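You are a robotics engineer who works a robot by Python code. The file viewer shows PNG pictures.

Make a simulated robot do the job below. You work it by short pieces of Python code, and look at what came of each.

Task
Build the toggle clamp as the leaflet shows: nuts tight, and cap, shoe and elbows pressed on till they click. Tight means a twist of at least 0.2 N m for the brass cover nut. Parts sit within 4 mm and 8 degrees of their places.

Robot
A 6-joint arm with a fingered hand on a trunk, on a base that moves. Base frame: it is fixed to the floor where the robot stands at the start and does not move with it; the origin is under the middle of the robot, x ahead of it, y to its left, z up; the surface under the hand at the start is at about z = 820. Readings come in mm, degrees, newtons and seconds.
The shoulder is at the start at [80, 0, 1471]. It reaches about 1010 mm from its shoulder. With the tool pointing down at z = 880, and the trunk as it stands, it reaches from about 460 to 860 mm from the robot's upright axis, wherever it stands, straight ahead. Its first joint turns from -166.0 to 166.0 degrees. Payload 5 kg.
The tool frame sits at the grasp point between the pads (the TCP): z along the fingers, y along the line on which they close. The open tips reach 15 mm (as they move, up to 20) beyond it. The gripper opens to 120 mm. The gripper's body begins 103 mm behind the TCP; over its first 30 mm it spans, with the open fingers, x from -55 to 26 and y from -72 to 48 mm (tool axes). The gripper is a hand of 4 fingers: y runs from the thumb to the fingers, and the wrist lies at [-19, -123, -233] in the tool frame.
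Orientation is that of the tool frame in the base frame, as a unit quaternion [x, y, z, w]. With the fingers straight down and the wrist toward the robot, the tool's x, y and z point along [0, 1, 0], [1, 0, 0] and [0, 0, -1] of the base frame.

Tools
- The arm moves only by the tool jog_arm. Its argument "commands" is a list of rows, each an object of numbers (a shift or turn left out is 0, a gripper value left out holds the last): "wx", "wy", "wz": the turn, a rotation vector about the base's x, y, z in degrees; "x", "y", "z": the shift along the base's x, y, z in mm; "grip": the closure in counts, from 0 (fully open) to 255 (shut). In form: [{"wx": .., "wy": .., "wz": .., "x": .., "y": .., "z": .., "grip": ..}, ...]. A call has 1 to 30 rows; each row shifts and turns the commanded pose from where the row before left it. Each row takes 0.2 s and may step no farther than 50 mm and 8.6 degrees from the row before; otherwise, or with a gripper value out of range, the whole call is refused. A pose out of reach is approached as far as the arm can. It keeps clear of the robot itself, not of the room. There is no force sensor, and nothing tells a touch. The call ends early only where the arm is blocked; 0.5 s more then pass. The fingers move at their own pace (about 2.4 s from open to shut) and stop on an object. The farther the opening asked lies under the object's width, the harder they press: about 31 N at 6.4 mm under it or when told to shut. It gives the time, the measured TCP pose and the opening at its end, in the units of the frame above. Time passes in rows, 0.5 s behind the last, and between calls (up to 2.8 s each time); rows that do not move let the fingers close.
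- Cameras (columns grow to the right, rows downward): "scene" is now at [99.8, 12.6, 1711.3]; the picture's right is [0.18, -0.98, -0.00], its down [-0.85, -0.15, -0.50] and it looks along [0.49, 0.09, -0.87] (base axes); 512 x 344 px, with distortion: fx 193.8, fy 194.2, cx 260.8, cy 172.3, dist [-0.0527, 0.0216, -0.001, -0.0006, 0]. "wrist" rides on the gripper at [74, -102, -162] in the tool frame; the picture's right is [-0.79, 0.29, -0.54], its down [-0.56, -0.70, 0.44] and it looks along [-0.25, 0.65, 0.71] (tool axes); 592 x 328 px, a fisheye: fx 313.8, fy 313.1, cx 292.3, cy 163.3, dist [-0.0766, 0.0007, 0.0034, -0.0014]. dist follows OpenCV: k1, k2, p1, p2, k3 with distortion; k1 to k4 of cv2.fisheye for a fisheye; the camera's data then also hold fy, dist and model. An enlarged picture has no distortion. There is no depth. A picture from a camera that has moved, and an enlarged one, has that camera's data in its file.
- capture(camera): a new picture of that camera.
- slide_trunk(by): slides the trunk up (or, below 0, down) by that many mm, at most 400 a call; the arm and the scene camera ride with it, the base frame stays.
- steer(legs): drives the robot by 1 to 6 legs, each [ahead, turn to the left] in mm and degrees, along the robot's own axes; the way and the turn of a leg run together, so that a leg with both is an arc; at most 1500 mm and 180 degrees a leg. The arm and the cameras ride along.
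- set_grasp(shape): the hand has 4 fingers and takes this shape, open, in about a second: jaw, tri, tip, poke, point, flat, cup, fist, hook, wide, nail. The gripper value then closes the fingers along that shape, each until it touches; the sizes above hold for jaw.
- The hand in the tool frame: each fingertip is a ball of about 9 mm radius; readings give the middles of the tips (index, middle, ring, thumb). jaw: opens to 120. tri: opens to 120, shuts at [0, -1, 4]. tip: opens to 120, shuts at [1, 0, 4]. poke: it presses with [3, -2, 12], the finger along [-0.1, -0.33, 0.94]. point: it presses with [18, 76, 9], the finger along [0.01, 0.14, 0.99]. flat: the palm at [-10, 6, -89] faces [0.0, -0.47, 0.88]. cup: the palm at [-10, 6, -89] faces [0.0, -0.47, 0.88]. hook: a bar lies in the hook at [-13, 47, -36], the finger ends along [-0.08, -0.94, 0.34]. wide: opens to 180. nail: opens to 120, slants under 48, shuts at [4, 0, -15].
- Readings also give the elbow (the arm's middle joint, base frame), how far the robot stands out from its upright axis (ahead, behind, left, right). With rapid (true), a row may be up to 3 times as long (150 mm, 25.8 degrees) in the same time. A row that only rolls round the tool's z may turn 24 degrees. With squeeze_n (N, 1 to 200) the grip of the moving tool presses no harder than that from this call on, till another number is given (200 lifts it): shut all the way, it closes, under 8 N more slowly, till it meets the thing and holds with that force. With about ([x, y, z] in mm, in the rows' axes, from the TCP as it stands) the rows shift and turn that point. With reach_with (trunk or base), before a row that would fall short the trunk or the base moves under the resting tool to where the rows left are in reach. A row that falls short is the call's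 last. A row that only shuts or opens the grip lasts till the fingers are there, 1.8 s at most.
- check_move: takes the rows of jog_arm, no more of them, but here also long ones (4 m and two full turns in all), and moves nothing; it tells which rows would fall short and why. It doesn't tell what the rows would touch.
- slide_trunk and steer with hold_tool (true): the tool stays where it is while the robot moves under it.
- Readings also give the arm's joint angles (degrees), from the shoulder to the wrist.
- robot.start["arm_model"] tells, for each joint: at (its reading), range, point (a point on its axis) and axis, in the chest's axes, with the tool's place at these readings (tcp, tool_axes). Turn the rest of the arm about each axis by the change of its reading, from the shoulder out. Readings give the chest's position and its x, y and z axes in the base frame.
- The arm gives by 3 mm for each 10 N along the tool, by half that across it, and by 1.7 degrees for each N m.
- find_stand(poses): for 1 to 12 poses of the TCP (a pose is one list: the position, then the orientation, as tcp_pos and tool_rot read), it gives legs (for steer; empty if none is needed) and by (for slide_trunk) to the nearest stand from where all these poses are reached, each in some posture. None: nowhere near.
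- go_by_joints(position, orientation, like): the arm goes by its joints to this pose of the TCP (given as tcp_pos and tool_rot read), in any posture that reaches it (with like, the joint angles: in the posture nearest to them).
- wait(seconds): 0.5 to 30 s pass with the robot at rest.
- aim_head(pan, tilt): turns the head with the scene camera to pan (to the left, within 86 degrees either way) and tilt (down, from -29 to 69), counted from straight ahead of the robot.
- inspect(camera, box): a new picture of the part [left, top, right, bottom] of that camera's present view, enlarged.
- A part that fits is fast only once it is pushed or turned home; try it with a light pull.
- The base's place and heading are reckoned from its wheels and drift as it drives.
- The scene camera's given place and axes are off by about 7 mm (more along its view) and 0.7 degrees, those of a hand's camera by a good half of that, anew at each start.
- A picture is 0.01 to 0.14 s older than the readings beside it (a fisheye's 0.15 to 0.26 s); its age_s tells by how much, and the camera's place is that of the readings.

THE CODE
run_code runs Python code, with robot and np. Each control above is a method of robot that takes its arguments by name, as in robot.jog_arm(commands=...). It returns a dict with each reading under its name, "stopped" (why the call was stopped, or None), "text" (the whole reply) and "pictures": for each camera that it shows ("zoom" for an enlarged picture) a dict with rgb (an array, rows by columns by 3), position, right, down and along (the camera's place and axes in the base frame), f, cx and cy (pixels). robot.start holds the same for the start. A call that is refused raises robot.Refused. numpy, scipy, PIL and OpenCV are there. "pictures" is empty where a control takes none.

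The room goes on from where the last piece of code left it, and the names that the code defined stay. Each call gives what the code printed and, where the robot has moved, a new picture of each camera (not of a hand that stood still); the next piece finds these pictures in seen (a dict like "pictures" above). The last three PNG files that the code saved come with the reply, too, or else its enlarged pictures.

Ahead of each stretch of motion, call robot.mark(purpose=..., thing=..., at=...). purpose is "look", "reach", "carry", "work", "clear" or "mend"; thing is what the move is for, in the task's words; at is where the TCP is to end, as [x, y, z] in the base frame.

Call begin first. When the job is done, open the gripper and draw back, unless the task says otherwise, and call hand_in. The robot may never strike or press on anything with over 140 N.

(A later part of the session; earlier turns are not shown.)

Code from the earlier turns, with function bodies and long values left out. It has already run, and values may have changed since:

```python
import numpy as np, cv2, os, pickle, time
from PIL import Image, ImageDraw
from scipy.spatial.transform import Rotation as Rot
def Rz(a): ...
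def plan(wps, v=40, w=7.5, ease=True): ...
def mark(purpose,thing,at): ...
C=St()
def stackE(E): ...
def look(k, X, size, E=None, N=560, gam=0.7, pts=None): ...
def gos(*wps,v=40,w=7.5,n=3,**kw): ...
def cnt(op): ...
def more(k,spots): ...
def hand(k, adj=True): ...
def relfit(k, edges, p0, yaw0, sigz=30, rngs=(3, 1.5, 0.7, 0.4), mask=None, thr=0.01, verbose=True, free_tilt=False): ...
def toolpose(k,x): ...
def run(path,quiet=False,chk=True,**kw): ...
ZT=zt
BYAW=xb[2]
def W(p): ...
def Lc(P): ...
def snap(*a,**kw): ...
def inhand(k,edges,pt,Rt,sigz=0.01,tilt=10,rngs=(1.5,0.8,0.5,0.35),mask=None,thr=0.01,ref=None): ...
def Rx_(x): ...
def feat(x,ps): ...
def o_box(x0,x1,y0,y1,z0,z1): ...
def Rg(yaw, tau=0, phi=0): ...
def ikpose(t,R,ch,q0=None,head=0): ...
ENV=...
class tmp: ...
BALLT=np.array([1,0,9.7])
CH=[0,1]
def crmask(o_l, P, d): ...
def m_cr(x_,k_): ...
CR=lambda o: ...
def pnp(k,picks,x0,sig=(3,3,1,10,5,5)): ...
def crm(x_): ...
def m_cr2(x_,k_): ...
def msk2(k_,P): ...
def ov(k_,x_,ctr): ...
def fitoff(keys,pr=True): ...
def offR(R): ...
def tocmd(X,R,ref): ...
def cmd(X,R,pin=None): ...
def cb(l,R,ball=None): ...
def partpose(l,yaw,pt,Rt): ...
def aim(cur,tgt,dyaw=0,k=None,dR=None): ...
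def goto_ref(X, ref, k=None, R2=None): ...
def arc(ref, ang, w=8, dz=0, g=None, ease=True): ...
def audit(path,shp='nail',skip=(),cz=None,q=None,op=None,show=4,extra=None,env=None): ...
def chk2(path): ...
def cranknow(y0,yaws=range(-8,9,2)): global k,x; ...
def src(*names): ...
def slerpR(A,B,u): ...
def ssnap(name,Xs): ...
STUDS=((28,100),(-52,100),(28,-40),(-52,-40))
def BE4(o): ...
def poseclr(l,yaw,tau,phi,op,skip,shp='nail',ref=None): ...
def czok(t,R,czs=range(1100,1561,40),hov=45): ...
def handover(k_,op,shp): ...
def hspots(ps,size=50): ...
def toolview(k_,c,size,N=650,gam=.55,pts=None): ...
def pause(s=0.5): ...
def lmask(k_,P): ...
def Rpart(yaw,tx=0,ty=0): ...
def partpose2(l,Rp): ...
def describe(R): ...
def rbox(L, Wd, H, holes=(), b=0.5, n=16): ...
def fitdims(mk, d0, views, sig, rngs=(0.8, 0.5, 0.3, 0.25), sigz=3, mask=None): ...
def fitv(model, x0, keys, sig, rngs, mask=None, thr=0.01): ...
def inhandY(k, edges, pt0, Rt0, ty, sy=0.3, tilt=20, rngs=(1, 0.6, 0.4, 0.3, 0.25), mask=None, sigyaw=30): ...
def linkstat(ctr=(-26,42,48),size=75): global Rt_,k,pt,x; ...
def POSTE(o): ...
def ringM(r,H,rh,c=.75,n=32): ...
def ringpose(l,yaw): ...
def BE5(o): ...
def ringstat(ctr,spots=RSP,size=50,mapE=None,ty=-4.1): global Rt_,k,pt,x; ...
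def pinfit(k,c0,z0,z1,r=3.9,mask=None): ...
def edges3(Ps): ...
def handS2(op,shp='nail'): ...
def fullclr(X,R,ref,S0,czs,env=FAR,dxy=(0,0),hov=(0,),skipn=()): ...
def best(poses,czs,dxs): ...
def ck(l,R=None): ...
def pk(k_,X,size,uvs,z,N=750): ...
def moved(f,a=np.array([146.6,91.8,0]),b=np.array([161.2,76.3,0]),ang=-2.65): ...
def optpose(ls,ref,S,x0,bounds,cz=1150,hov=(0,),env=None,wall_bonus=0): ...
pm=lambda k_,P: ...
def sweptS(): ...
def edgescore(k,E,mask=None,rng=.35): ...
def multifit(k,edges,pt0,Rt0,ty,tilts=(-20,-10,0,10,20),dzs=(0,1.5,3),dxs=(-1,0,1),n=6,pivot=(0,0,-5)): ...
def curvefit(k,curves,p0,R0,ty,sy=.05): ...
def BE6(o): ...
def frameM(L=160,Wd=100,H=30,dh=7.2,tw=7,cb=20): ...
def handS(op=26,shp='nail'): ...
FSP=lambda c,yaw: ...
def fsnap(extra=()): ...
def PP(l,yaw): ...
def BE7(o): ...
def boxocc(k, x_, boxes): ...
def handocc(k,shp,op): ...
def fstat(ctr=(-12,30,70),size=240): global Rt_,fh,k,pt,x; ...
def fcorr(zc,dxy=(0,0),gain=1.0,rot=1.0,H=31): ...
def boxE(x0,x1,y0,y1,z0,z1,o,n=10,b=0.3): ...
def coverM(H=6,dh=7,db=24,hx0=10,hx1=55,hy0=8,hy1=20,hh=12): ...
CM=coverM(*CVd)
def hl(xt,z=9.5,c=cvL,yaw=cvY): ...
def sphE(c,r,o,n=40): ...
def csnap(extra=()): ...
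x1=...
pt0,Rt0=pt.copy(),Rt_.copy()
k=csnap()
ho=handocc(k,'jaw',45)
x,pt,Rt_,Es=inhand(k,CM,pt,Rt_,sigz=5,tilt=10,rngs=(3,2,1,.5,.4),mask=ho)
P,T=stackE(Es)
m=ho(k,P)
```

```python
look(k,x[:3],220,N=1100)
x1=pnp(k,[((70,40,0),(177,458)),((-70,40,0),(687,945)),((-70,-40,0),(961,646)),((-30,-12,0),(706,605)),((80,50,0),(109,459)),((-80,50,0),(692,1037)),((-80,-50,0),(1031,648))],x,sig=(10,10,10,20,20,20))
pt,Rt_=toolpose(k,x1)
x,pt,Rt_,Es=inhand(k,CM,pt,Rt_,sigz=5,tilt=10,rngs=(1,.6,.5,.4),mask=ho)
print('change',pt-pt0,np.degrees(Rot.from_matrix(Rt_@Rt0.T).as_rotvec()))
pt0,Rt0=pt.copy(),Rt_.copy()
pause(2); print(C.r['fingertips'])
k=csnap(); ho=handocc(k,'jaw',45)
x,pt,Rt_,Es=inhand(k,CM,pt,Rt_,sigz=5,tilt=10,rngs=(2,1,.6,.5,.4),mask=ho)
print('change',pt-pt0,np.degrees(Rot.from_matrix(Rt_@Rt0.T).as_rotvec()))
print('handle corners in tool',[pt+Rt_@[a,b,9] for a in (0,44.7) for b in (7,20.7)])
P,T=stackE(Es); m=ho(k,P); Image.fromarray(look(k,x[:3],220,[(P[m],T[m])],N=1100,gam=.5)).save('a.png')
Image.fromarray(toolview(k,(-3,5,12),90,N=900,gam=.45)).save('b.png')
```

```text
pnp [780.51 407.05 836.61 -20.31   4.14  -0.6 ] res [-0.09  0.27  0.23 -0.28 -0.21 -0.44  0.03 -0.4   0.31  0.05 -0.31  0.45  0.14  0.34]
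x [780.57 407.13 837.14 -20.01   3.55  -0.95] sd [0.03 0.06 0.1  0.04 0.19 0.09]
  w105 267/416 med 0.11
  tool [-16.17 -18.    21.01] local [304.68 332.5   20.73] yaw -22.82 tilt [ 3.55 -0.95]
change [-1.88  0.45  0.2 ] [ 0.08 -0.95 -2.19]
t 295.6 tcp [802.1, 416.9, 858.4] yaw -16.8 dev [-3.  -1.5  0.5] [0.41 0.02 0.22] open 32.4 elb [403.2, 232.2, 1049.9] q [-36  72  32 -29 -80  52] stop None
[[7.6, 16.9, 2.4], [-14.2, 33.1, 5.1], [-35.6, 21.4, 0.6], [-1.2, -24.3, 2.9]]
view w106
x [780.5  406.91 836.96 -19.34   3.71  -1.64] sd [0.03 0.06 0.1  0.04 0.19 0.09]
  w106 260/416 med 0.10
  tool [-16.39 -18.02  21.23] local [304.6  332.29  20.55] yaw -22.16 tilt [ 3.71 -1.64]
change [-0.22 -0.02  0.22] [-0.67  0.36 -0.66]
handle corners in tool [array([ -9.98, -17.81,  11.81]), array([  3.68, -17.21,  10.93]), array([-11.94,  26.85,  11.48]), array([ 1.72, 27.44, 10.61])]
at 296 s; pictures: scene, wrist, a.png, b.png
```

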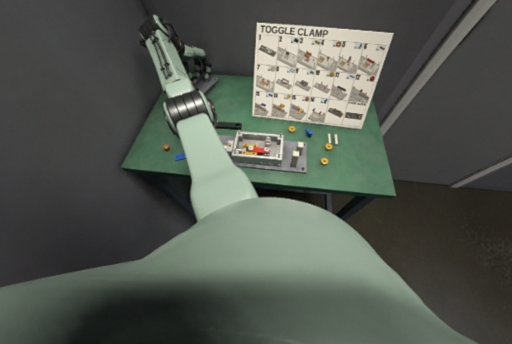

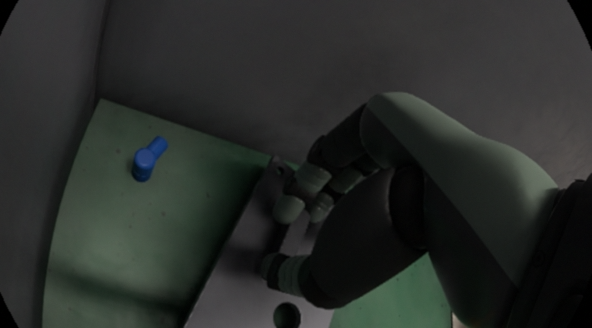

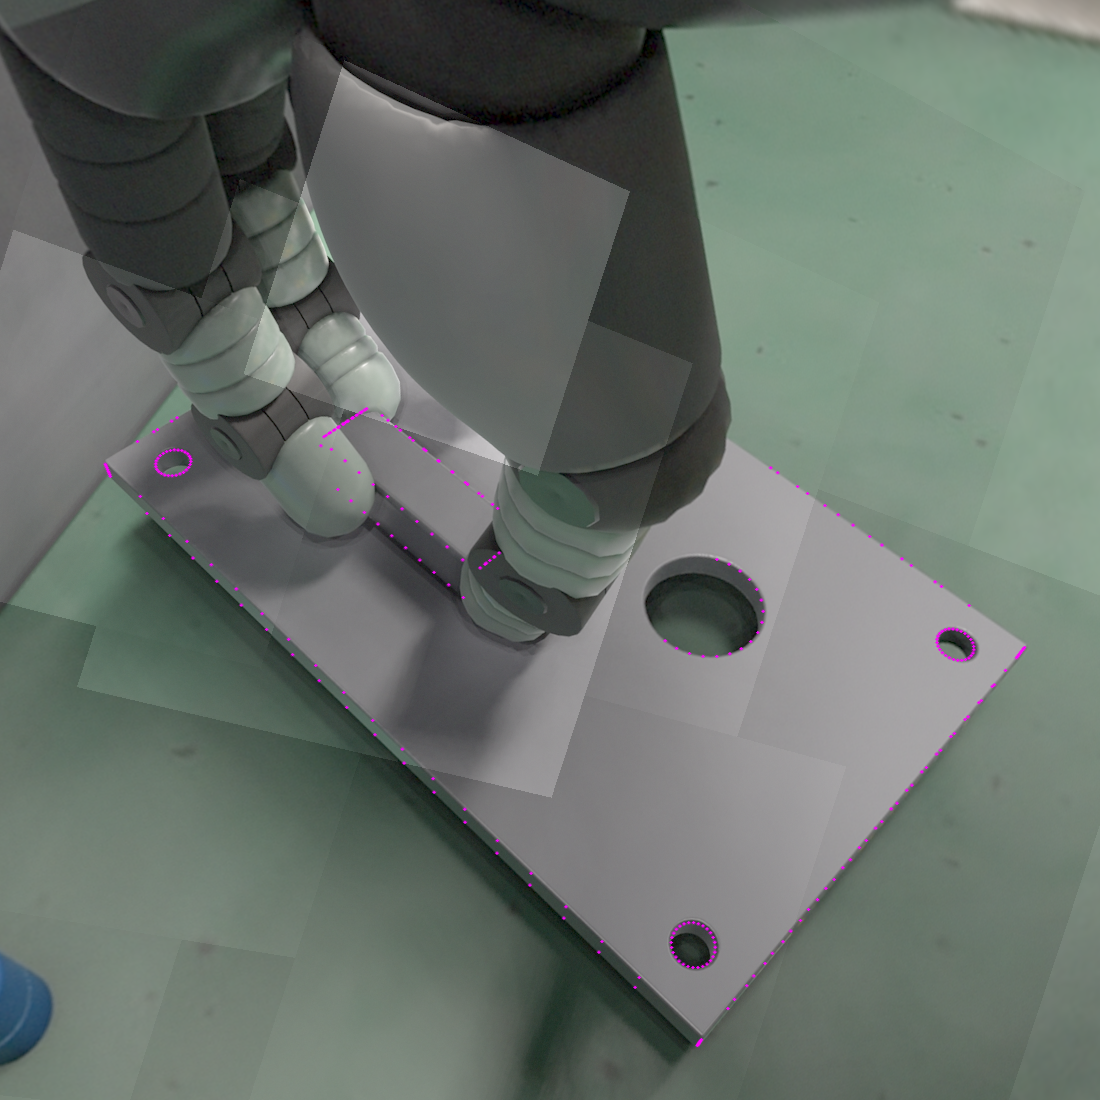

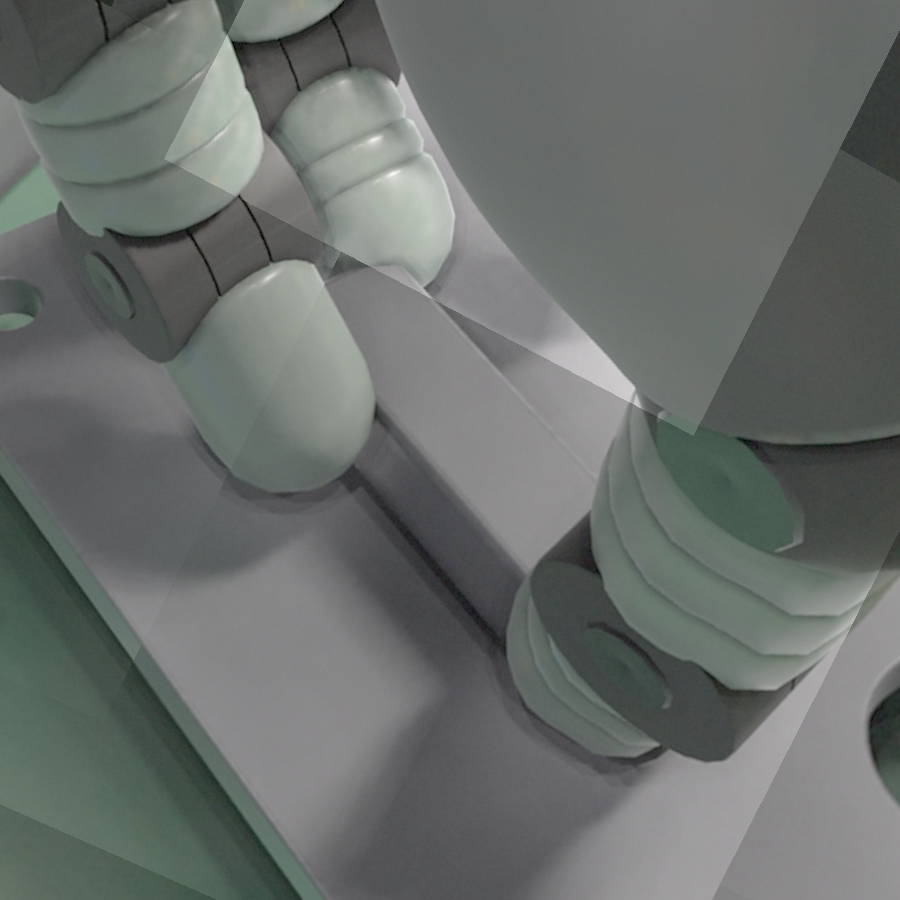

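```python
ENV['arm']=o_box(80,122,105,275,0,28)
print([np.round(Lc(np.array([a,b,ZT]))) for a,b in ((580,245),(580,188),(580,300),(615,410))])
E1={n:f for n,f in ENV.items() if n not in('cover','table')}
Sj=handS2(30,'jaw'); Sj45=handS2(55,'jaw')
def cpts(c,yaw): 
    P=np.array([[a,b,0] for a in np.linspace(-80,80,9) for b in np.linspace(-50,50,5)]); return c+P@Rz(yaw).T
for c in ((270,290),(260,250),(240,230),(230,200)):
  for cy in (10,30,50,70,90):
    c3=np.array([*c,5.3]); P=cpts(c3,cy); cc=min((f(P).min(),n) for n,f in E1.items())
    R=Rz(BYAW+cy)@Rt_.T; t=W(c3+[0,0,8])-R@pt; q,e=ikpose(t-offR(R),R,np.array([*CH,1142]))
    R2=Rg(cy-90+BYAW,0,0); X=W(hl(22,c=c3,yaw=cy)); 
    fc=fullclr(X,R2,np.array([0,0,9.5]),Sj,(1142,),env=E1,hov=(0,30))
    print(c,cy,'clr %.0f %s'%cc,'setdown',np.round(q),round(e,1),'| regrip',czok(X-R2@[0,0,9.5]-offR(R2),R2,range(1000,1561,20)),fc[0],fc[2][0])
```

```text
[array([ 96., 180.,   0.]), array([ 94., 123.,   0.]), array([ 99., 235.,   0.]), array([139., 343.,   0.])]
(270, 290) 10 clr 27 T setdown [-31.  55.  67. -12. -87.  12.] 0.0 | regrip None -99 (34.7, 'wrist', 'lwall')
(270, 290) 30 clr 41 T setdown [-28.  54.  69.   1. -86.  -8.] 0.0 | regrip None -99 (40.0, 'cam', 'lwall')
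(270, 290) 50 clr 58 arm setdown [-25.  55.  67.  15. -88. -27.] 0.0 | regrip (1000, 1280) 41.0 (41.0, 'cam', 'lwall')
(270, 290) 70 clr 62 T setdown [-23.  58.  60.  26. -91. -47.] 0.0 | regrip (1000, 1400) 36.2 (36.2, 'elbow', 'sNL')
(270, 290) 90 clr 43 T setdown [-21.  64.  46.  34. -95. -68.] 0.0 | regrip (1000, 1460) 15.1 (15.1, 'elbow', 'frame')
(260, 250) 10 clr 43 T setdown [-29.  51.  75. -11. -91.   9.] 0.0 | regrip None -99 (62.4, 'cam', 'wall')
(260, 250) 30 clr 44 arm setdown [-25.  50.  77.   3. -90. -10.] 0.0 | regrip (1000, 1220) 80.0 (80.0, 'cam', 'lwall')
(260, 250) 50 clr 48 arm setdown [-22.  51.  74.  16. -92. -29.] 0.0 | regrip (1000, 1360) 40.5 (40.5, 'elbow', 'sNL')
(260, 250) 70 clr 64 arm setdown [-20.  55.  67.  28. -96. -47.] 0.0 | regrip (1000, 1440) 17.5 (17.5, 'elbow', 'frame')
(260, 250) 90 clr 46 T setdown [ -18.   60.   56.   35. -101.  -67.] 0.0 | regrip (1000, 1500) 9.4 (9.4, 'fore', 'sNL')
(240, 230) 10 clr 31 arm setdown [-28.  47.  83. -10. -95.   7.] 0.0 | regrip None -99 (82.4, 'cam', 'wall')
(240, 230) 30 clr 24 arm setdown [-24.  47.  84.   4. -94. -11.] 0.0 | regrip (1140, 1320) 57.9 (57.9, 'elbow', 'sNL')
(240, 230) 50 clr 28 arm setdown [-21.  48.  81.  17. -96. -28.] 0.0 | regrip (1080, 1420) 25.6 (25.6, 'elbow', 'sNL')
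(240, 230) 70 clr 44 arm setdown [ -19.   51.   75.   28. -100.  -46.] 0.0 | regrip (1040, 1500) 15.8 (15.8, 'elbow', 'frame')
(240, 230) 90 clr 42 T setdown [ -17.   56.   65.   36. -105.  -65.] 0.0 | regrip (1020, 1540) 4.2 (4.2, 'fore', 'sNL')
(230, 200) 10 clr 21 arm setdown [-26.  45.  88.  -9. -97.   5.] 0.0 | regrip (1200, 1240) -99 (78.4, 'ring', 'board')
(230, 200) 30 clr 14 arm setdown [-22.  44.  89.   5. -97. -12.] 0.0 | regrip (1180, 1380) -99 (81.1, 'ring', 'board')
(230, 200) 50 clr 18 arm setdown [-19.  46.  86.  18. -99. -29.] 0.0 | regrip (1120, 1460) 14.8 (14.8, 'elbow', 'frame')
(230, 200) 70 clr 34 arm setdown [ -16.   49.   80.   30. -103.  -47.] 0.0 | regrip (1080, 1520) 11.5 (11.5, 'fore', 'frame')
(230, 200) 90 clr 43 foot setdown [ -15.   53.   71.   38. -109.  -65.] 0.0 | regrip (1060, 1560) -5.3 (-5.3, 'fore', 'sNL')
at 296 s; pictures: none, as the robot has not moved
```

```python
cv2L=np.array([262,252,4.8]); cv2Y=40
Pc=np.array([[a,b,z,0.5] for a in np.linspace(-80,80,11) for b in np.linspace(-50,50,7) for z in (-5.3,-.5)])
def cextra(): return np.c_[pt+Pc[:,:3]@Rt_.T,Pc[:,3]]
pa=plan([PP(cv2L+[0,0,11],cv2Y)],v=14,w=7)+[PP(cv2L+[0,0,d],cv2Y) for d in (7,3.5,1,0,0,0)]
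audit(pa[:-6],'jaw',skip=('cover',),op=45,extra=cextra(),show=6); print(describe(pa[-1][1]))
```

```text
margins [128.6  54.3  33.7 136.4  24.1 124.4] err 0.01 max step [ 1.4  5.  10.6  4.6  2.   9.3]
rows 11 [(-5.7, 'fore', 'sNL', 10), (-3.3, 'elbow', 'frame', 10), (9.7, 'part', 'table', 6), (13.0, 'elbow', 'rail1', 10), (14.4, 'upper', 'cyl', 9), (16.1, 'fore', 'port1', 9)]
yaw 42.5 tau -3.6 phi -0.6
at 296 s; pictures: none, as the robot has not moved
```

```python
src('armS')
for c in ((290,300),(290,260),(290,220),(280,280),(275,240),(300,200),(300,180)):
  for cy in (20,30,40,50,60):
    c3=np.array([*c,5.3]); P=cpts(c3,cy); cc=min((f(P).min(),n) for n,f in E1.items())
    R=Rz(BYAW+cy)@Rt_.T; f1=fullclr(W(c3),R,pt,Sj45,(1142,),env=E1)
    R2=Rg(cy-90+BYAW,0,0); X=W(hl(22,c=c3,yaw=cy)); 
    fc=fullclr(X,R2,np.array([0,0,9.5]),Sj,(1142,),env=E1,hov=(0,30))
    print(c,cy,'clr %.0f %s'%cc,'setdown',f1[2][0],'| regrip',czok(X-R2@[0,0,9.5]-offR(R2),R2,range(1000,1561,20)),fc[2][0],fc[3])
```

```text
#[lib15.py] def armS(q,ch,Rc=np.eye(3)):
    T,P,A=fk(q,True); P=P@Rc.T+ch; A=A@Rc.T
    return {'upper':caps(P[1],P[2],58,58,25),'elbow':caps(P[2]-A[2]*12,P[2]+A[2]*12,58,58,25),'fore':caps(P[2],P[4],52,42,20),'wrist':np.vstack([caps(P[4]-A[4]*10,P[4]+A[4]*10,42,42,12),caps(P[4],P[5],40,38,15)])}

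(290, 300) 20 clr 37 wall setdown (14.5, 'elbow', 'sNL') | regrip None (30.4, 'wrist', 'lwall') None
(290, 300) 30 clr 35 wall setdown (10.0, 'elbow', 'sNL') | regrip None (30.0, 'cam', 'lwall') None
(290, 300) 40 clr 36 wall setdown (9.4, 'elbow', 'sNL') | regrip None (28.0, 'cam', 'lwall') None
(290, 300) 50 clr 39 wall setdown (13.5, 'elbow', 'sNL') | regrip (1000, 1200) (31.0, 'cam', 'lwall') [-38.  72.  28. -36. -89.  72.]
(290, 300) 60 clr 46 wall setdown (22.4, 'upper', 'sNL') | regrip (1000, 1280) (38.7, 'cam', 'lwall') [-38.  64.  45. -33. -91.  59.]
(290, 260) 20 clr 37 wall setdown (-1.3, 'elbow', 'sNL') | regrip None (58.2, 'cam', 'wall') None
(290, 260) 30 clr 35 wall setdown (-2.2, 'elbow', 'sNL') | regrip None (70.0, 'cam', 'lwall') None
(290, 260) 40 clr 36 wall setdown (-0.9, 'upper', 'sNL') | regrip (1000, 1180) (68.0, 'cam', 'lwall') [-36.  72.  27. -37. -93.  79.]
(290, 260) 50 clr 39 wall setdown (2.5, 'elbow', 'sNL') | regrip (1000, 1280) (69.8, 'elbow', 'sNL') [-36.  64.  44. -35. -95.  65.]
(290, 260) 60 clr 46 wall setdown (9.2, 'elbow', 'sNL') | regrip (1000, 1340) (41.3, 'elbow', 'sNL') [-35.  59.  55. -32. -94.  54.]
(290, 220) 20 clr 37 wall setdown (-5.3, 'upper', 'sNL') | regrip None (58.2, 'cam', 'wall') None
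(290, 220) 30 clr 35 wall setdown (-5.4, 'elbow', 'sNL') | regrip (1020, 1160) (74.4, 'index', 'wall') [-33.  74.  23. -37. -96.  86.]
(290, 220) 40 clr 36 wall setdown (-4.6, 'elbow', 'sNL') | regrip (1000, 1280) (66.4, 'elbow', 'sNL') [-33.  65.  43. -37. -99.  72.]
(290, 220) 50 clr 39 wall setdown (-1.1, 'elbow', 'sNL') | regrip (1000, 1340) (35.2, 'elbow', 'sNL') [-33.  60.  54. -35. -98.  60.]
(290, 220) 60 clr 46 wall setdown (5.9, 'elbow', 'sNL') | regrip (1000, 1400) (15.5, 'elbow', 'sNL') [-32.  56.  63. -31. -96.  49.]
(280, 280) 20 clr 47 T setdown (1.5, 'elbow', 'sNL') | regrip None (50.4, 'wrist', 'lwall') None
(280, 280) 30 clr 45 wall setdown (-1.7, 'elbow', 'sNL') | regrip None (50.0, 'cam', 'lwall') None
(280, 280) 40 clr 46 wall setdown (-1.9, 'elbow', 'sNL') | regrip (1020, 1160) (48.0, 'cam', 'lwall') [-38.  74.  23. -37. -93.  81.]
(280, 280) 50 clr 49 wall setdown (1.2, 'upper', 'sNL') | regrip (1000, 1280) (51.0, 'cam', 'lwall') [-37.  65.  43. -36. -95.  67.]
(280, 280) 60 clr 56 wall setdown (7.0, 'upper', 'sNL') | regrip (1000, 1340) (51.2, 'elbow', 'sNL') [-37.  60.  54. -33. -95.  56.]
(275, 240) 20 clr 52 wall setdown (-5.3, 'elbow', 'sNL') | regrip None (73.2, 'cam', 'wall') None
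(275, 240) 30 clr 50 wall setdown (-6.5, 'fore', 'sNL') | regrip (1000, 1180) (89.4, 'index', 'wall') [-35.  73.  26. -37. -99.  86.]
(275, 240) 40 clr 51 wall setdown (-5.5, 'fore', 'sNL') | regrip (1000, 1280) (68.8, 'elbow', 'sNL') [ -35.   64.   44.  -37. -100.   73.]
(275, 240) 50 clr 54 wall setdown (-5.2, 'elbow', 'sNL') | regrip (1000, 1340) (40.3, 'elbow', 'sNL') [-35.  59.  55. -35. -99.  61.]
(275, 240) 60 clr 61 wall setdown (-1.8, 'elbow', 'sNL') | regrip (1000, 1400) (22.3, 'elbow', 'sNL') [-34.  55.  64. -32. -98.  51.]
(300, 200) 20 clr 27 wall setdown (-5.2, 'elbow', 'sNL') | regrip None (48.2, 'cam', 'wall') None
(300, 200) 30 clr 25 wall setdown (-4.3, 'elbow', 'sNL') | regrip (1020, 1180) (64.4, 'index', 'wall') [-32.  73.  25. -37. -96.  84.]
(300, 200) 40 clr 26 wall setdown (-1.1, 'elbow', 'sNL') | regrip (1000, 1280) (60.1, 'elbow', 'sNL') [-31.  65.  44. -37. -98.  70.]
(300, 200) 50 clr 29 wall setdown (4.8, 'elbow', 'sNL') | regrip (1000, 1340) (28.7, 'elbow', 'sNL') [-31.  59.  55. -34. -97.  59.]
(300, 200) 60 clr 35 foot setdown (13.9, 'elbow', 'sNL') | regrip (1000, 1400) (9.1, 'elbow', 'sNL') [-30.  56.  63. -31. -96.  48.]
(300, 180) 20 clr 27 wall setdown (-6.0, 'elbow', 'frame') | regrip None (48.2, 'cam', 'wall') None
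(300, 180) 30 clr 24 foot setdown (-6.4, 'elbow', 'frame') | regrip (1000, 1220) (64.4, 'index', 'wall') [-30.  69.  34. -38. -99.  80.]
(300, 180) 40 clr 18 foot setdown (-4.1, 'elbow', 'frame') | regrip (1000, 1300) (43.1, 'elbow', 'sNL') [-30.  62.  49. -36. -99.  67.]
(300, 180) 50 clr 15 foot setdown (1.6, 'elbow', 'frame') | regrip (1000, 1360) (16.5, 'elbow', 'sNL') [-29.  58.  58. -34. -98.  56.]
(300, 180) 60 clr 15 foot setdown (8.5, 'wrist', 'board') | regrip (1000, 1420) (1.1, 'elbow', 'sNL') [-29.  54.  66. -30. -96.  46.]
at 296 s; pictures: none, as the robot has not moved
```

```python
cv2L=np.array([291,298,4.6]); cv2Y=58
pa=plan([PP(cv2L+[0,0,11],cv2Y)],v=14,w=7.5)+[PP(cv2L+[0,0,d],cv2Y) for d in (7,3.5,1,0,0,0)]
audit(pa[:-6],'jaw',skip=('cover',),op=45,extra=cextra(),show=6); audit(pa,'jaw',skip=('cover','table'),op=45,extra=cextra(),show=4); print(describe(pa[-1][1]))
c3=cv2L; R2=Rg(cv2Y-90+BYAW,0,0); X=W(hl(24,c=c3,yaw=cv2Y)); print(fullclr(X,R2,np.array([0,0,9.5]),Sj,(1142,),env=E1,hov=(0,30)),czok(X-R2@[0,0,9.5]-offR(R2),R2,range(1000,1561,20)))
```

```text
margins [128.5  53.5  32.  136.3  30.2 124.1] err 0.01 max step [1.2 4.  8.6 4.8 1.1 9.1]
rows 13 [(9.4, 'part', 'table', 6), (14.4, 'elbow', 'sNL', 8), (22.4, 'part', 'wall', 0), (30.5, 'elbow', 'frame', 8), (33.0, 'elbow', 'port1', 8), (33.9, 'elbow', 'cyl', 8)]
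margins [128.5  53.5  32.  136.3  30.2 124.1] err 0.01 max step [1.2 4.  8.6 4.8 1.1 9.1]
rows 19 [(14.4, 'elbow', 'sNL', 8), (22.4, 'part', 'wall', 0), (30.5, 'elbow', 'frame', 8), (33.0, 'elbow', 'port1', 8)]
yaw 60.5 tau -3.6 phi -0.6
(37.1, 1142, [(37.1, 'cam', 'lwall'), (70.2, 'index', 'wall'), (79.0, 'thumb', 'T')], array([-38.,  66.,  41., -34., -90.,  62.])) (1000, 1260)
at 296 s; pictures: none, as the robot has not moved
```

```python
pa=plan([PP([301,324,17],30),PP(cv2L+[0,0,10],cv2Y)],v=14,w=7.5)+[PP(cv2L+[0,0,d],cv2Y) for d in (6,2.5,0.5,0,0,0)]
audit(pa[:-6],'jaw',skip=('cover',),op=45,extra=cextra(),show=5); audit(pa,'jaw',skip=('cover','table'),op=45,extra=cextra(),show=3)
mark('mend','cover',pa[-1][0]+offR(pa[-1][1]))
run(pa); print(C.r['fingertips'])
k=csnap(); ho=handocc(k,'jaw',45); pt0,Rt0=pt.copy(),Rt_.copy()
x,pt,Rt_,Es=inhand(k,CM,pt,Rt_,sigz=5,tilt=10,rngs=(4,3,2,1,.6,.5,.4),mask=ho)
print('change',pt-pt0,np.degrees(Rot.from_matrix(Rt_@Rt0.T).as_rotvec()))
print(feat(x,[[a,b,-5.8] for a in(-80,80) for b in (-50,50)]))
P,T=stackE(Es); m=ho(k,P); Image.fromarray(look(k,x[:3],220,[(P[m],T[m])],N=1100,gam=.5)).save('a.png')
```

```text
margins [128.5  52.9  30.8 136.2  30.3 123.7] err 0.01 max step [1.5 3.4 7.2 5.2 1.8 8.7]
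rows 13 [(8.8, 'part', 'table', 12), (15.7, 'part', 'elbowF', 7), (21.9, 'part', 'wall', 0), (22.6, 'elbow', 'sNL', 10), (34.7, 'part', 'T', 5)]
margins [128.5  52.9  30.8 136.2  30.3 123.7] err 0.01 max step [1.5 3.4 7.2 5.2 1.8 8.7]
rows 19 [(15.7, 'part', 'elbowF', 7), (20.2, 'upper', 'sNL', 16), (21.9, 'part', 'wall', 0)]
t 299.4 tcp [759.3, 395.7, 840.9] yaw 63.5 dev [-3.8  0.1  0.5] [-0.    0.43  0.18] open 31.3 elb [415.9, 151.9, 964.8] q [-24  59  56  20 -85 -37] stop None
[[7.6, 16.9, 2.4], [-15.0, 32.4, 5.4], [-35.6, 21.4, 0.6], [0.1, -23.1, 2.5]]
view w107
x [765.77 371.37 822.33  59.18  -0.37   0.66] sd [0.06 0.03 0.1  0.04 0.07 0.2 ]
  w107 270/416 med 0.10
  tool [-15.62 -18.67  20.45] local [288.14 297.52   5.92] yaw 56.36 tilt [-0.37  0.66]
change [ 0.77 -0.65 -0.78] [0.55 0.03 1.81]
[[285.39 203.19   0.7 ]
 [202.14 258.58   1.37]
 [374.01 336.39  -1.13]
 [290.76 391.79  -0.47]]
at 299 s; pictures: scene, wrist, a.png
```

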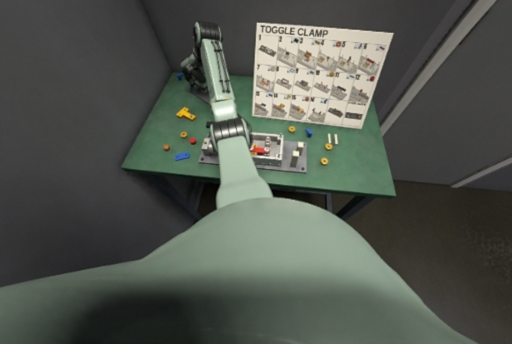

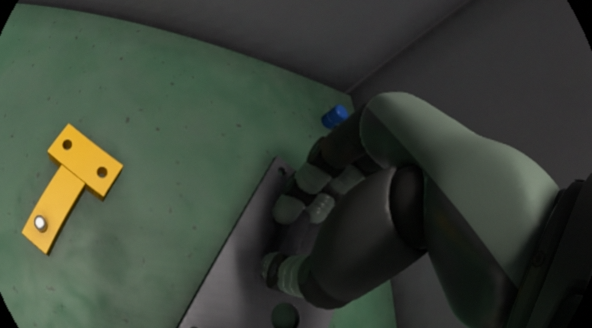

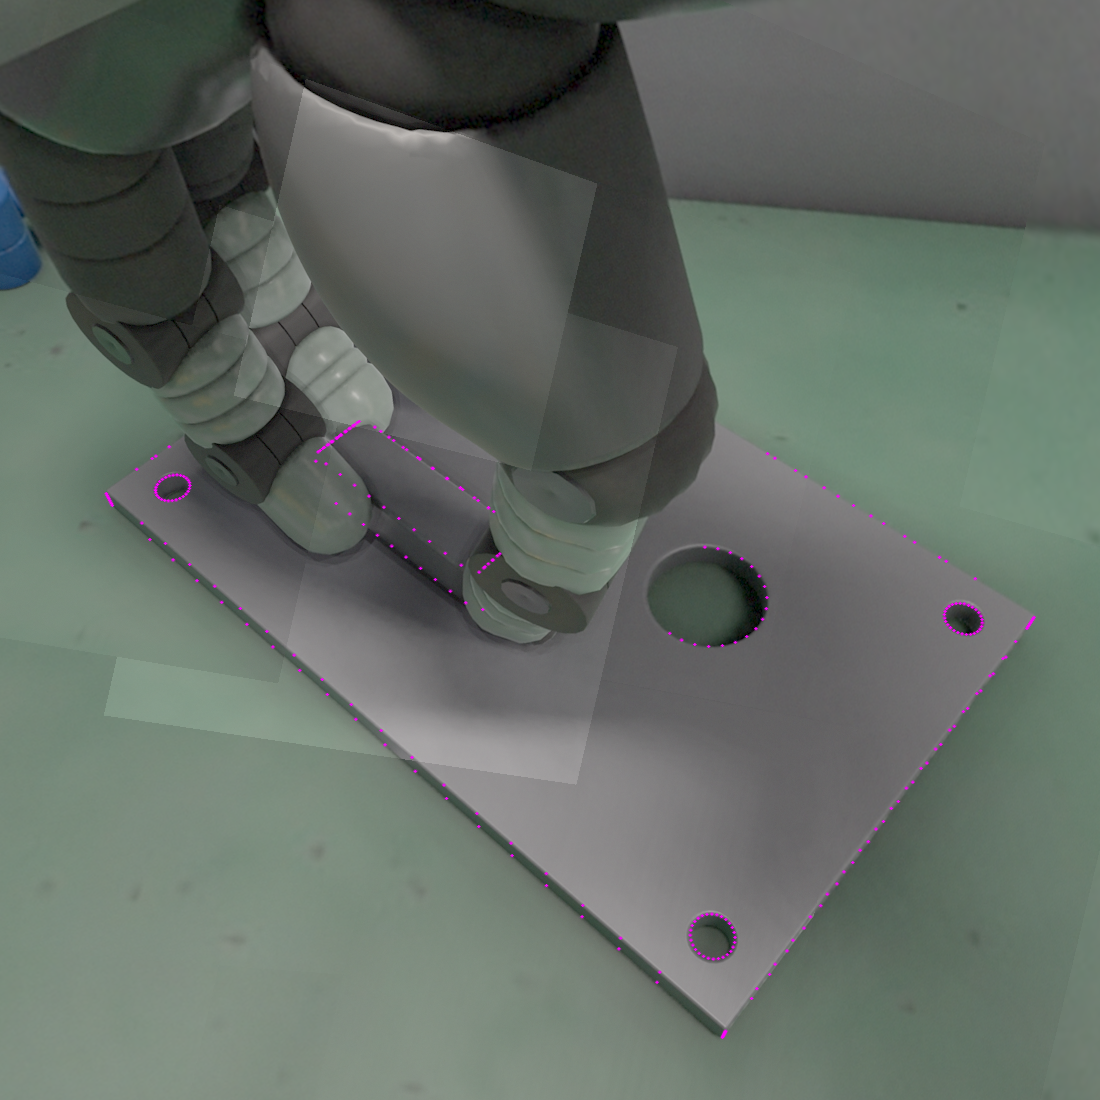

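```python
more(k,[(W((140,345,10)),110),(W((120,330,10)),60),(W((150,360,10)),60)]); kT=k
cv2L=Lc(x[:3])*[1,1,0]+[0,0,5.0]; cv2Y=x[3]-BYAW
R2=Rg(cv2Y-90+BYAW,0,0); Xg=W(hl(26,0,c=cv2L,yaw=cv2Y)); HREF=np.array([0.5,0,19.5]); pg=tocmd(Xg,R2,HREF)
g1=cnt(57); g2=cnt(32)
pa0=[(C.p,C.R,g1)]*2
with tmp(C.p,C.R,g1): pa=plan([(C.p+[0,0,20],C.R,g1),(C.p+[0,0,26],slerpR(C.R,R2,.2),g1),(pg+[0,0,22],R2,g2)],v=12,w=8.3)
pa+= [pa[-1]]*2
audit(pa,'jaw',skip=('cover','table'),show=5)
mark('mend','cover',pg+offR(R2))
run(pa0+pa); print(C.r['fingertips'])
k=snap([(W(cv2L),200),(Xg,90)]+[(W(cv2L+Rz(cv2Y)@[a,b,0]),70) for a in(-70,70) for b in (-40,40)])
ho=handocc(k,'jaw',32)
x,xt,E=relfit(k,CM,W(cv2L),cv2Y+BYAW,sigz=3,mask=ho,rngs=(4,3,1.5,.8,.5,.4)); print(Lc(x[:3]),x[3]-BYAW,xt,hand(k)[0]-C.p)
t,R=hand(k); print('grasp point in tool',R.T@(x[:3]+Rx_(x)@[26,13.85,0]-t), describe(R))
P,T=stackE(E); m=ho(k,P); Image.fromarray(look(k,W(cv2L),220,[(P[m],T[m])],N=1100,gam=.5)).save('a.png')
```

```text
margins [126.1  56.2  38.7 129.9  22.4 109.8] err 0.02 max step [1.3 2.7 5.8 5.1 1.2 8.3]
rows 18 [(8.1, 'elbow', 'sNL', 5), (21.7, 'elbow', 'frame', 6), (27.1, 'elbow', 'cyl', 5), (28.6, 'elbow', 'port1', 5), (34.9, 'cam', 'lwall', 15)]
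t 305.4 tcp [767.0, 399.0, 863.5] yaw -30.7 dev [-1.8 -1.4  1.2] [0.36 0.07 0.16] open 29.6 elb [387.2, 239.4, 1020.3] q [-38  67  42 -34 -93  62] stop None
[[9.3, 25.5, 5.3], [-14.2, 25.3, 5.0], [-37.0, 26.0, 1.3], [0.0, -26.0, 3.4]]
view w108
x [768.71 371.74 821.44  59.01  -0.     0.  ] sd [0.03 0.05 0.09 0.03 0.   0.  ]
  w108 257/416 med 0.10
[291.1  297.74   5.03] 56.19458831200426 [-23.42  15.65  41.55] [-1.56 -0.79  0.83]
grasp point in tool [ 2.67  1.99 41.71] yaw -33.4 tau 0.2 phi -0.2
at 305 s; pictures: scene, wrist, a.png
```

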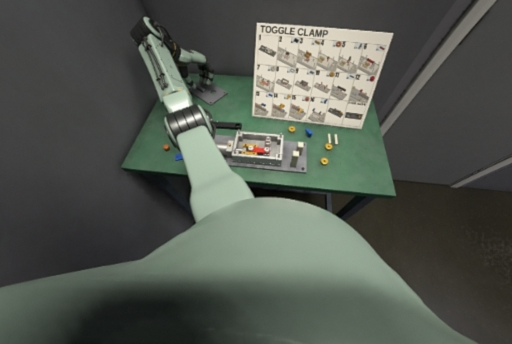

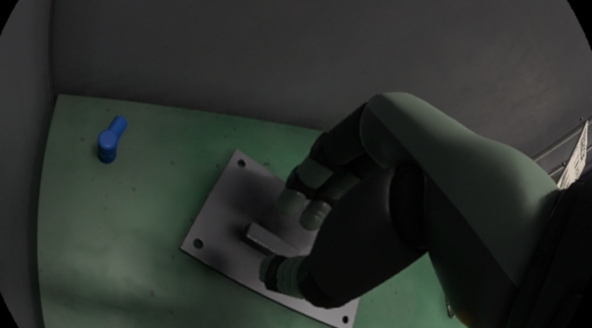

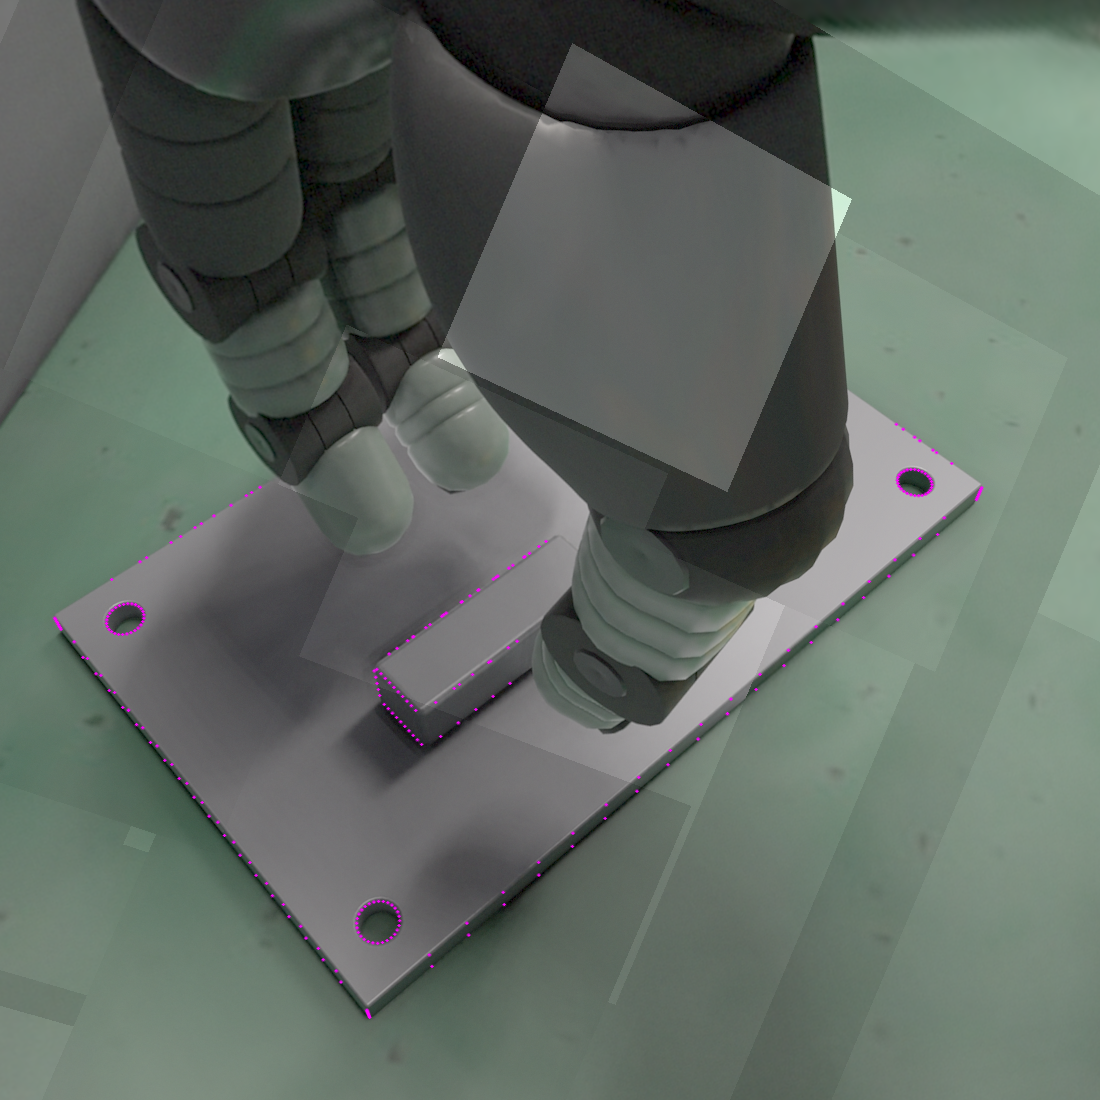

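```python
Xh=x[:3]+Rx_(x)@[26,13.85,0]
Rw=Rg(x[3]-90,0,1.0); R2=Rw@R.T@C.R
p,R2=goto_ref(Xh,np.array([1.5,0.3,19.6]),k,R2)
gos((p,R2),v=9,n=2)
run([(C.p,C.R,255)]*4,squeeze_n=28)
print(C.r['fingertips'])
mark('carry','cover',W((-26,56,80)))
gos((C.p+[-2,-2,10],C.R),v=4,n=3)
print(C.r['fingertips'])
pt,Rt_=np.array([-24.5,14.15,19.6]),Rw.T@Rx_(x)
k=csnap(); ho=handocc(k,'jaw',14)
x,pt,Rt_,Es=inhand(k,CM,pt,Rt_,sigz=5,tilt=10,rngs=(4,3,2,1,.5,.4),mask=ho); print(hand(k)[0]-C.p)
print(feat(x,[[a,b,-5.8] for a in(-80,80) for b in (-50,50)]))
P,T=stackE(Es); m=ho(k,P); Image.fromarray(look(k,x[:3],220,[(P[m],T[m])],N=1100,gam=.5)).save('a.png')
```

```text
t 306.7 tcp [767.6, 401.6, 841.4] yaw -30.9 dev [-3.   0.7  1.2] [0.42 0.06 0.31] open 29.5 elb [384.3, 240.4, 1012.0] q [-38  66  41 -35 -91  64] stop None
t 308.3 tcp [767.5, 402.0, 841.0] yaw -30.8 dev [-3.1  1.1  0.8] [0.16 0.05 0.47] open 7.2 elb [384.3, 240.4, 1012.0] q [-38  66  41 -35 -91  64] stop None
[[6.0, 13.7, 5.4], [-13.9, 14.3, 5.3], [-35.9, 7.8, 1.3], [0.3, -13.4, 2.7]]
t 309.8 tcp [766.0, 398.4, 849.2] yaw -30.9 dev [-2.6 -0.5 -1. ] [0.36 0.16 0.31] open 6.1 elb [383.4, 238.7, 1008.3] q [-38  66  43 -35 -92  62] stop None
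[[8.0, 13.3, 4.6], [-15.4, 13.9, 5.2], [-35.8, 7.9, 1.2], [0.3, -13.4, 2.7]]
view w109
x [764.36 368.82 827.59  58.14   3.38   0.17] sd [0.04 0.06 0.09 0.04 0.11 0.06]
  w109 252/416 med 0.09
  tool [-25.31  13.75  21.93] local [286.61 295.04  11.18] yaw 55.33 tilt [3.38 0.17]
[-3.33 -1.14 -0.9 ]
[[282.22 201.3   -0.17]
 [199.98 258.1    3.19]
 [373.25 332.66   7.59]
 [291.01 389.45  10.95]]
at 310 s; pictures: scene, wrist, a.png
```

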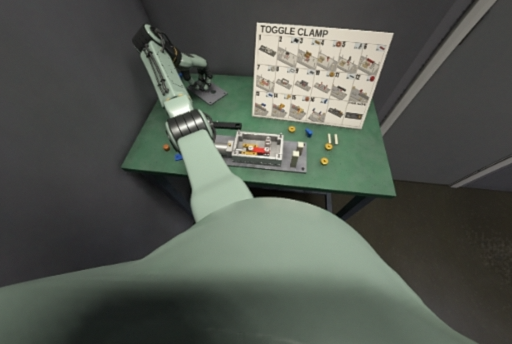

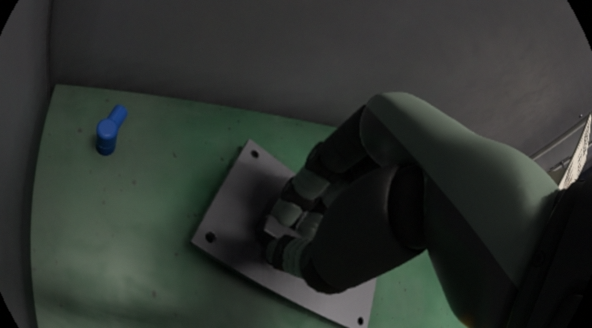

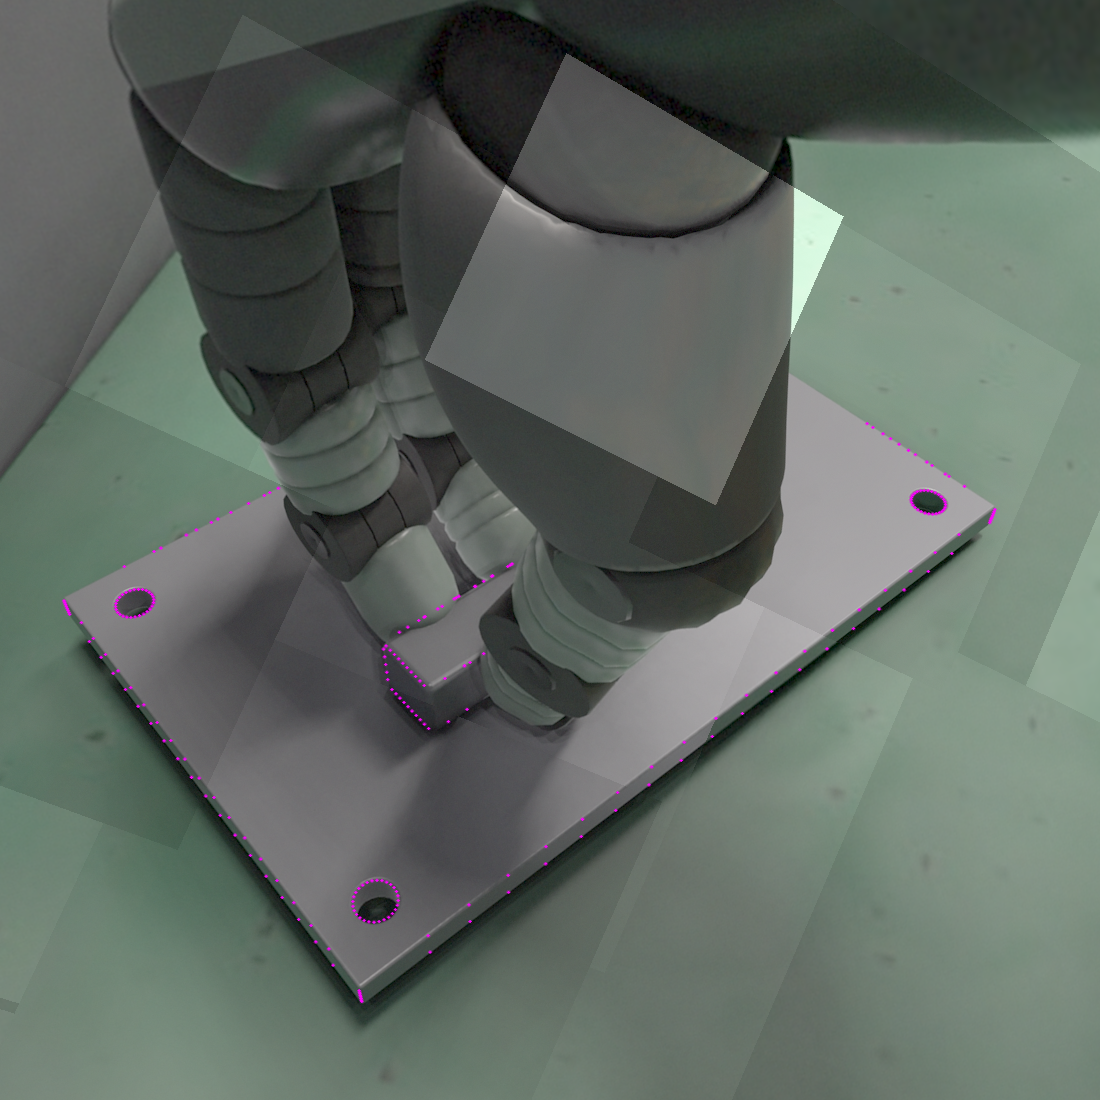

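```python
pt0,Rt0=pt.copy(),Rt_.copy()
gos((C.p+[-2,-2,12],C.R),v=4,n=5)
print(C.r['fingertips'])
def cstat(rngs=(4,3,2,1,.5,.4),extra=()):
    global k,x,pt,Rt_,ho,Es
    pt0,Rt0=pt.copy(),Rt_.copy()
    k=csnap(extra); ho=handocc(k,'jaw',14)
    x,pt,Rt_,Es=inhand(k,CM,pt,Rt_,sigz=5,tilt=10,rngs=rngs,mask=ho); print(hand(k)[0]-C.p)
    print('change',pt-pt0,np.degrees(Rot.from_matrix(Rt_@Rt0.T).as_rotvec()),'handle z',[np.round((pt+Rt_@[a,b,0])[2],1) for a,b in ((34,0),(12,0),(26,28))])
    print(feat(x,[[a,b,-5.8] for a in(-80,80) for b in (-50,50)]))
    P,T=stackE(Es); m=ho(k,P); Image.fromarray(look(k,x[:3],220,[(P[m],T[m])],N=1100,gam=.5)).save('a.png')
cstat()
```

```text
t 311.9 tcp [763.8, 396.9, 862.5] yaw -30.9 dev [-2.8 -0.   0.3] [0.36 0.16 0.31] open 6.3 elb [383.4, 238.7, 1008.3] q [-38  66  45 -35 -94  61] stop None
[[9.4, 14.1, 5.1], [-14.0, 13.4, 5.0], [-35.8, 7.9, 1.2], [0.3, -13.4, 2.7]]
view w110
x [763.29 368.1  840.52  58.87   3.53  -0.01] sd [0.04 0.06 0.09 0.04 0.1  0.06]
  w110 251/416 med 0.10
  tool [-24.49  13.83  21.85] local [285.51 294.37  24.1 ] yaw 56.06 tilt [ 3.53 -0.01]
[-2.88 -0.53 -0.03]
change [ 0.81  0.08 -0.08] [-0.16  0.23 -0.71] handle z [np.float64(20.1), np.float64(21.2), np.float64(19.2)]
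[[282.35 200.62  12.51]
 [199.39 256.36  15.67]
 [371.67 333.1   20.96]
 [288.71 388.84  24.12]]
at 312 s; pictures: scene, wrist, a.png
```

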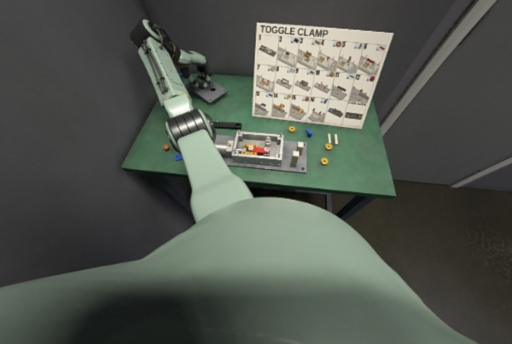

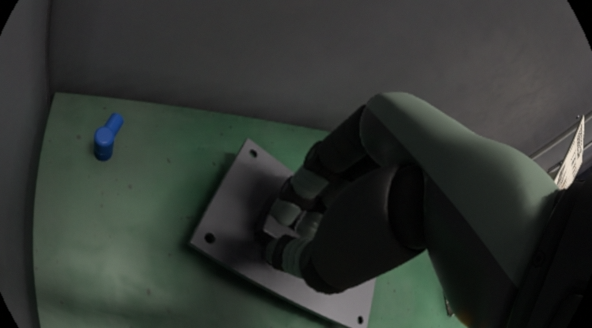

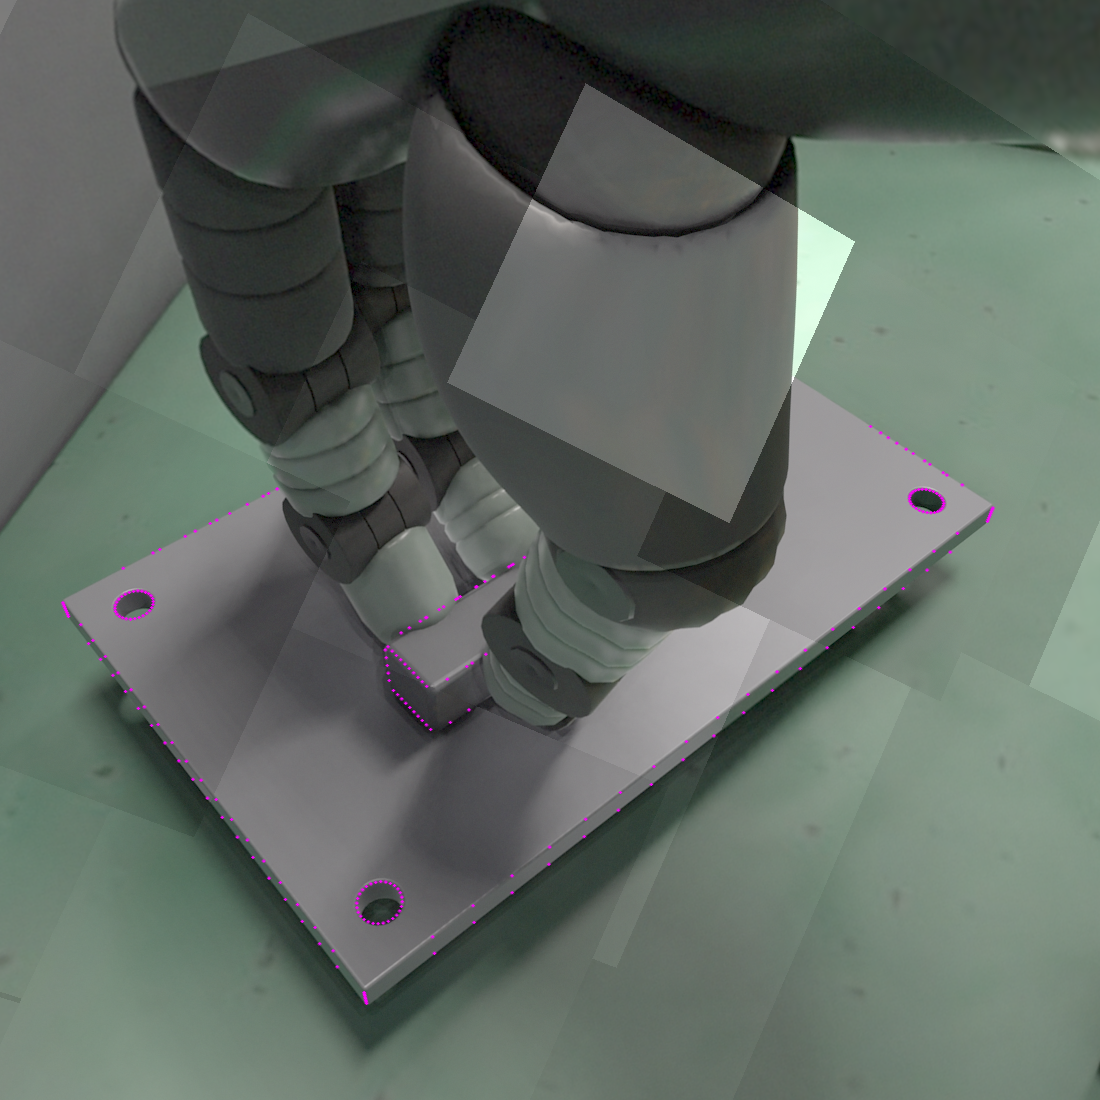

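```python
Rp=Rz(BYAW+90)@Rt_.T; print(describe(Rp)); tp=W((-12,30,56.6))-Rp@pt; print(czok(tp-offR(Rp),Rp,range(1100,1561,20)))
ENV.pop('cover',None)
E2={n:f for n,f in ENV.items() if n not in('table','sFL','sNL','sFR','sNR','frame','ringA','ringB','link')}
E2['coverP']=o_box(-62,38,-50,110,0,56.6); E2['handle']=o_box(-33,-19,30,75,0,69.7)
St=handS2(37,'tip')
def yawrange(l,cz,tau=0,phi=0,ref=BALLT,S=St,env=E2,step=10,dxy=(0,0)):
    s=''
    for yaw in range(-180,181,step):
        R=Rg(yaw+BYAW,tau,phi); r=fullclr(W(l),R,ref,S,(cz,),env=env,dxy=dxy)
        s+=('.' if r[0]<-90 else 'x' if r[0]<-0.5 else 'o' if r[2][1][0]<4 else '#')+('|' if yaw%90==0 else '')
    return s
for nm,st in zip(('FL','NL','FR','NR'),STUDS):
    for cz in (1340,1450,1550): print(nm,cz,yawrange((*st,66.5),cz))
```

```text
yaw 0.4 tau -3.0 phi 2.7
(1320, 1460)
FL 1340 .|.........|....#####|#########|##.......|
FL 1450 .|.........|.########|#########|##.......|
FL 1550 #|......###|#########|#########|#########|
NL 1340 #|oxxxxx...|.oxxxo###|oxxxxxo##|oxxxxo###|
NL 1450 #|oxxxxx...|.oxxxo###|oxxxxxo##|oxxxxo###|
NL 1550 #|oxxxxx...|#oxxxo##.|.xxxxxo##|oxxxxo###|
FR 1340 .|......###|#oxxo####|######...|..xo.....|
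FR 1450 .|......###|#oxxo####|#########|..xo.....|
FR 1550 .|.....####|#oxxo####|#########|#oxo.....|
NR 1340 #|######ooo|oo.######|#####..xx|xo....###|
NR 1450 #|######ooo|oo##.....|..####oxx|xo....###|
NR 1550 #|######ooo|oo##.....|..####oxx|xo....###|
at 312 s; pictures: none, as the robot has not moved
```

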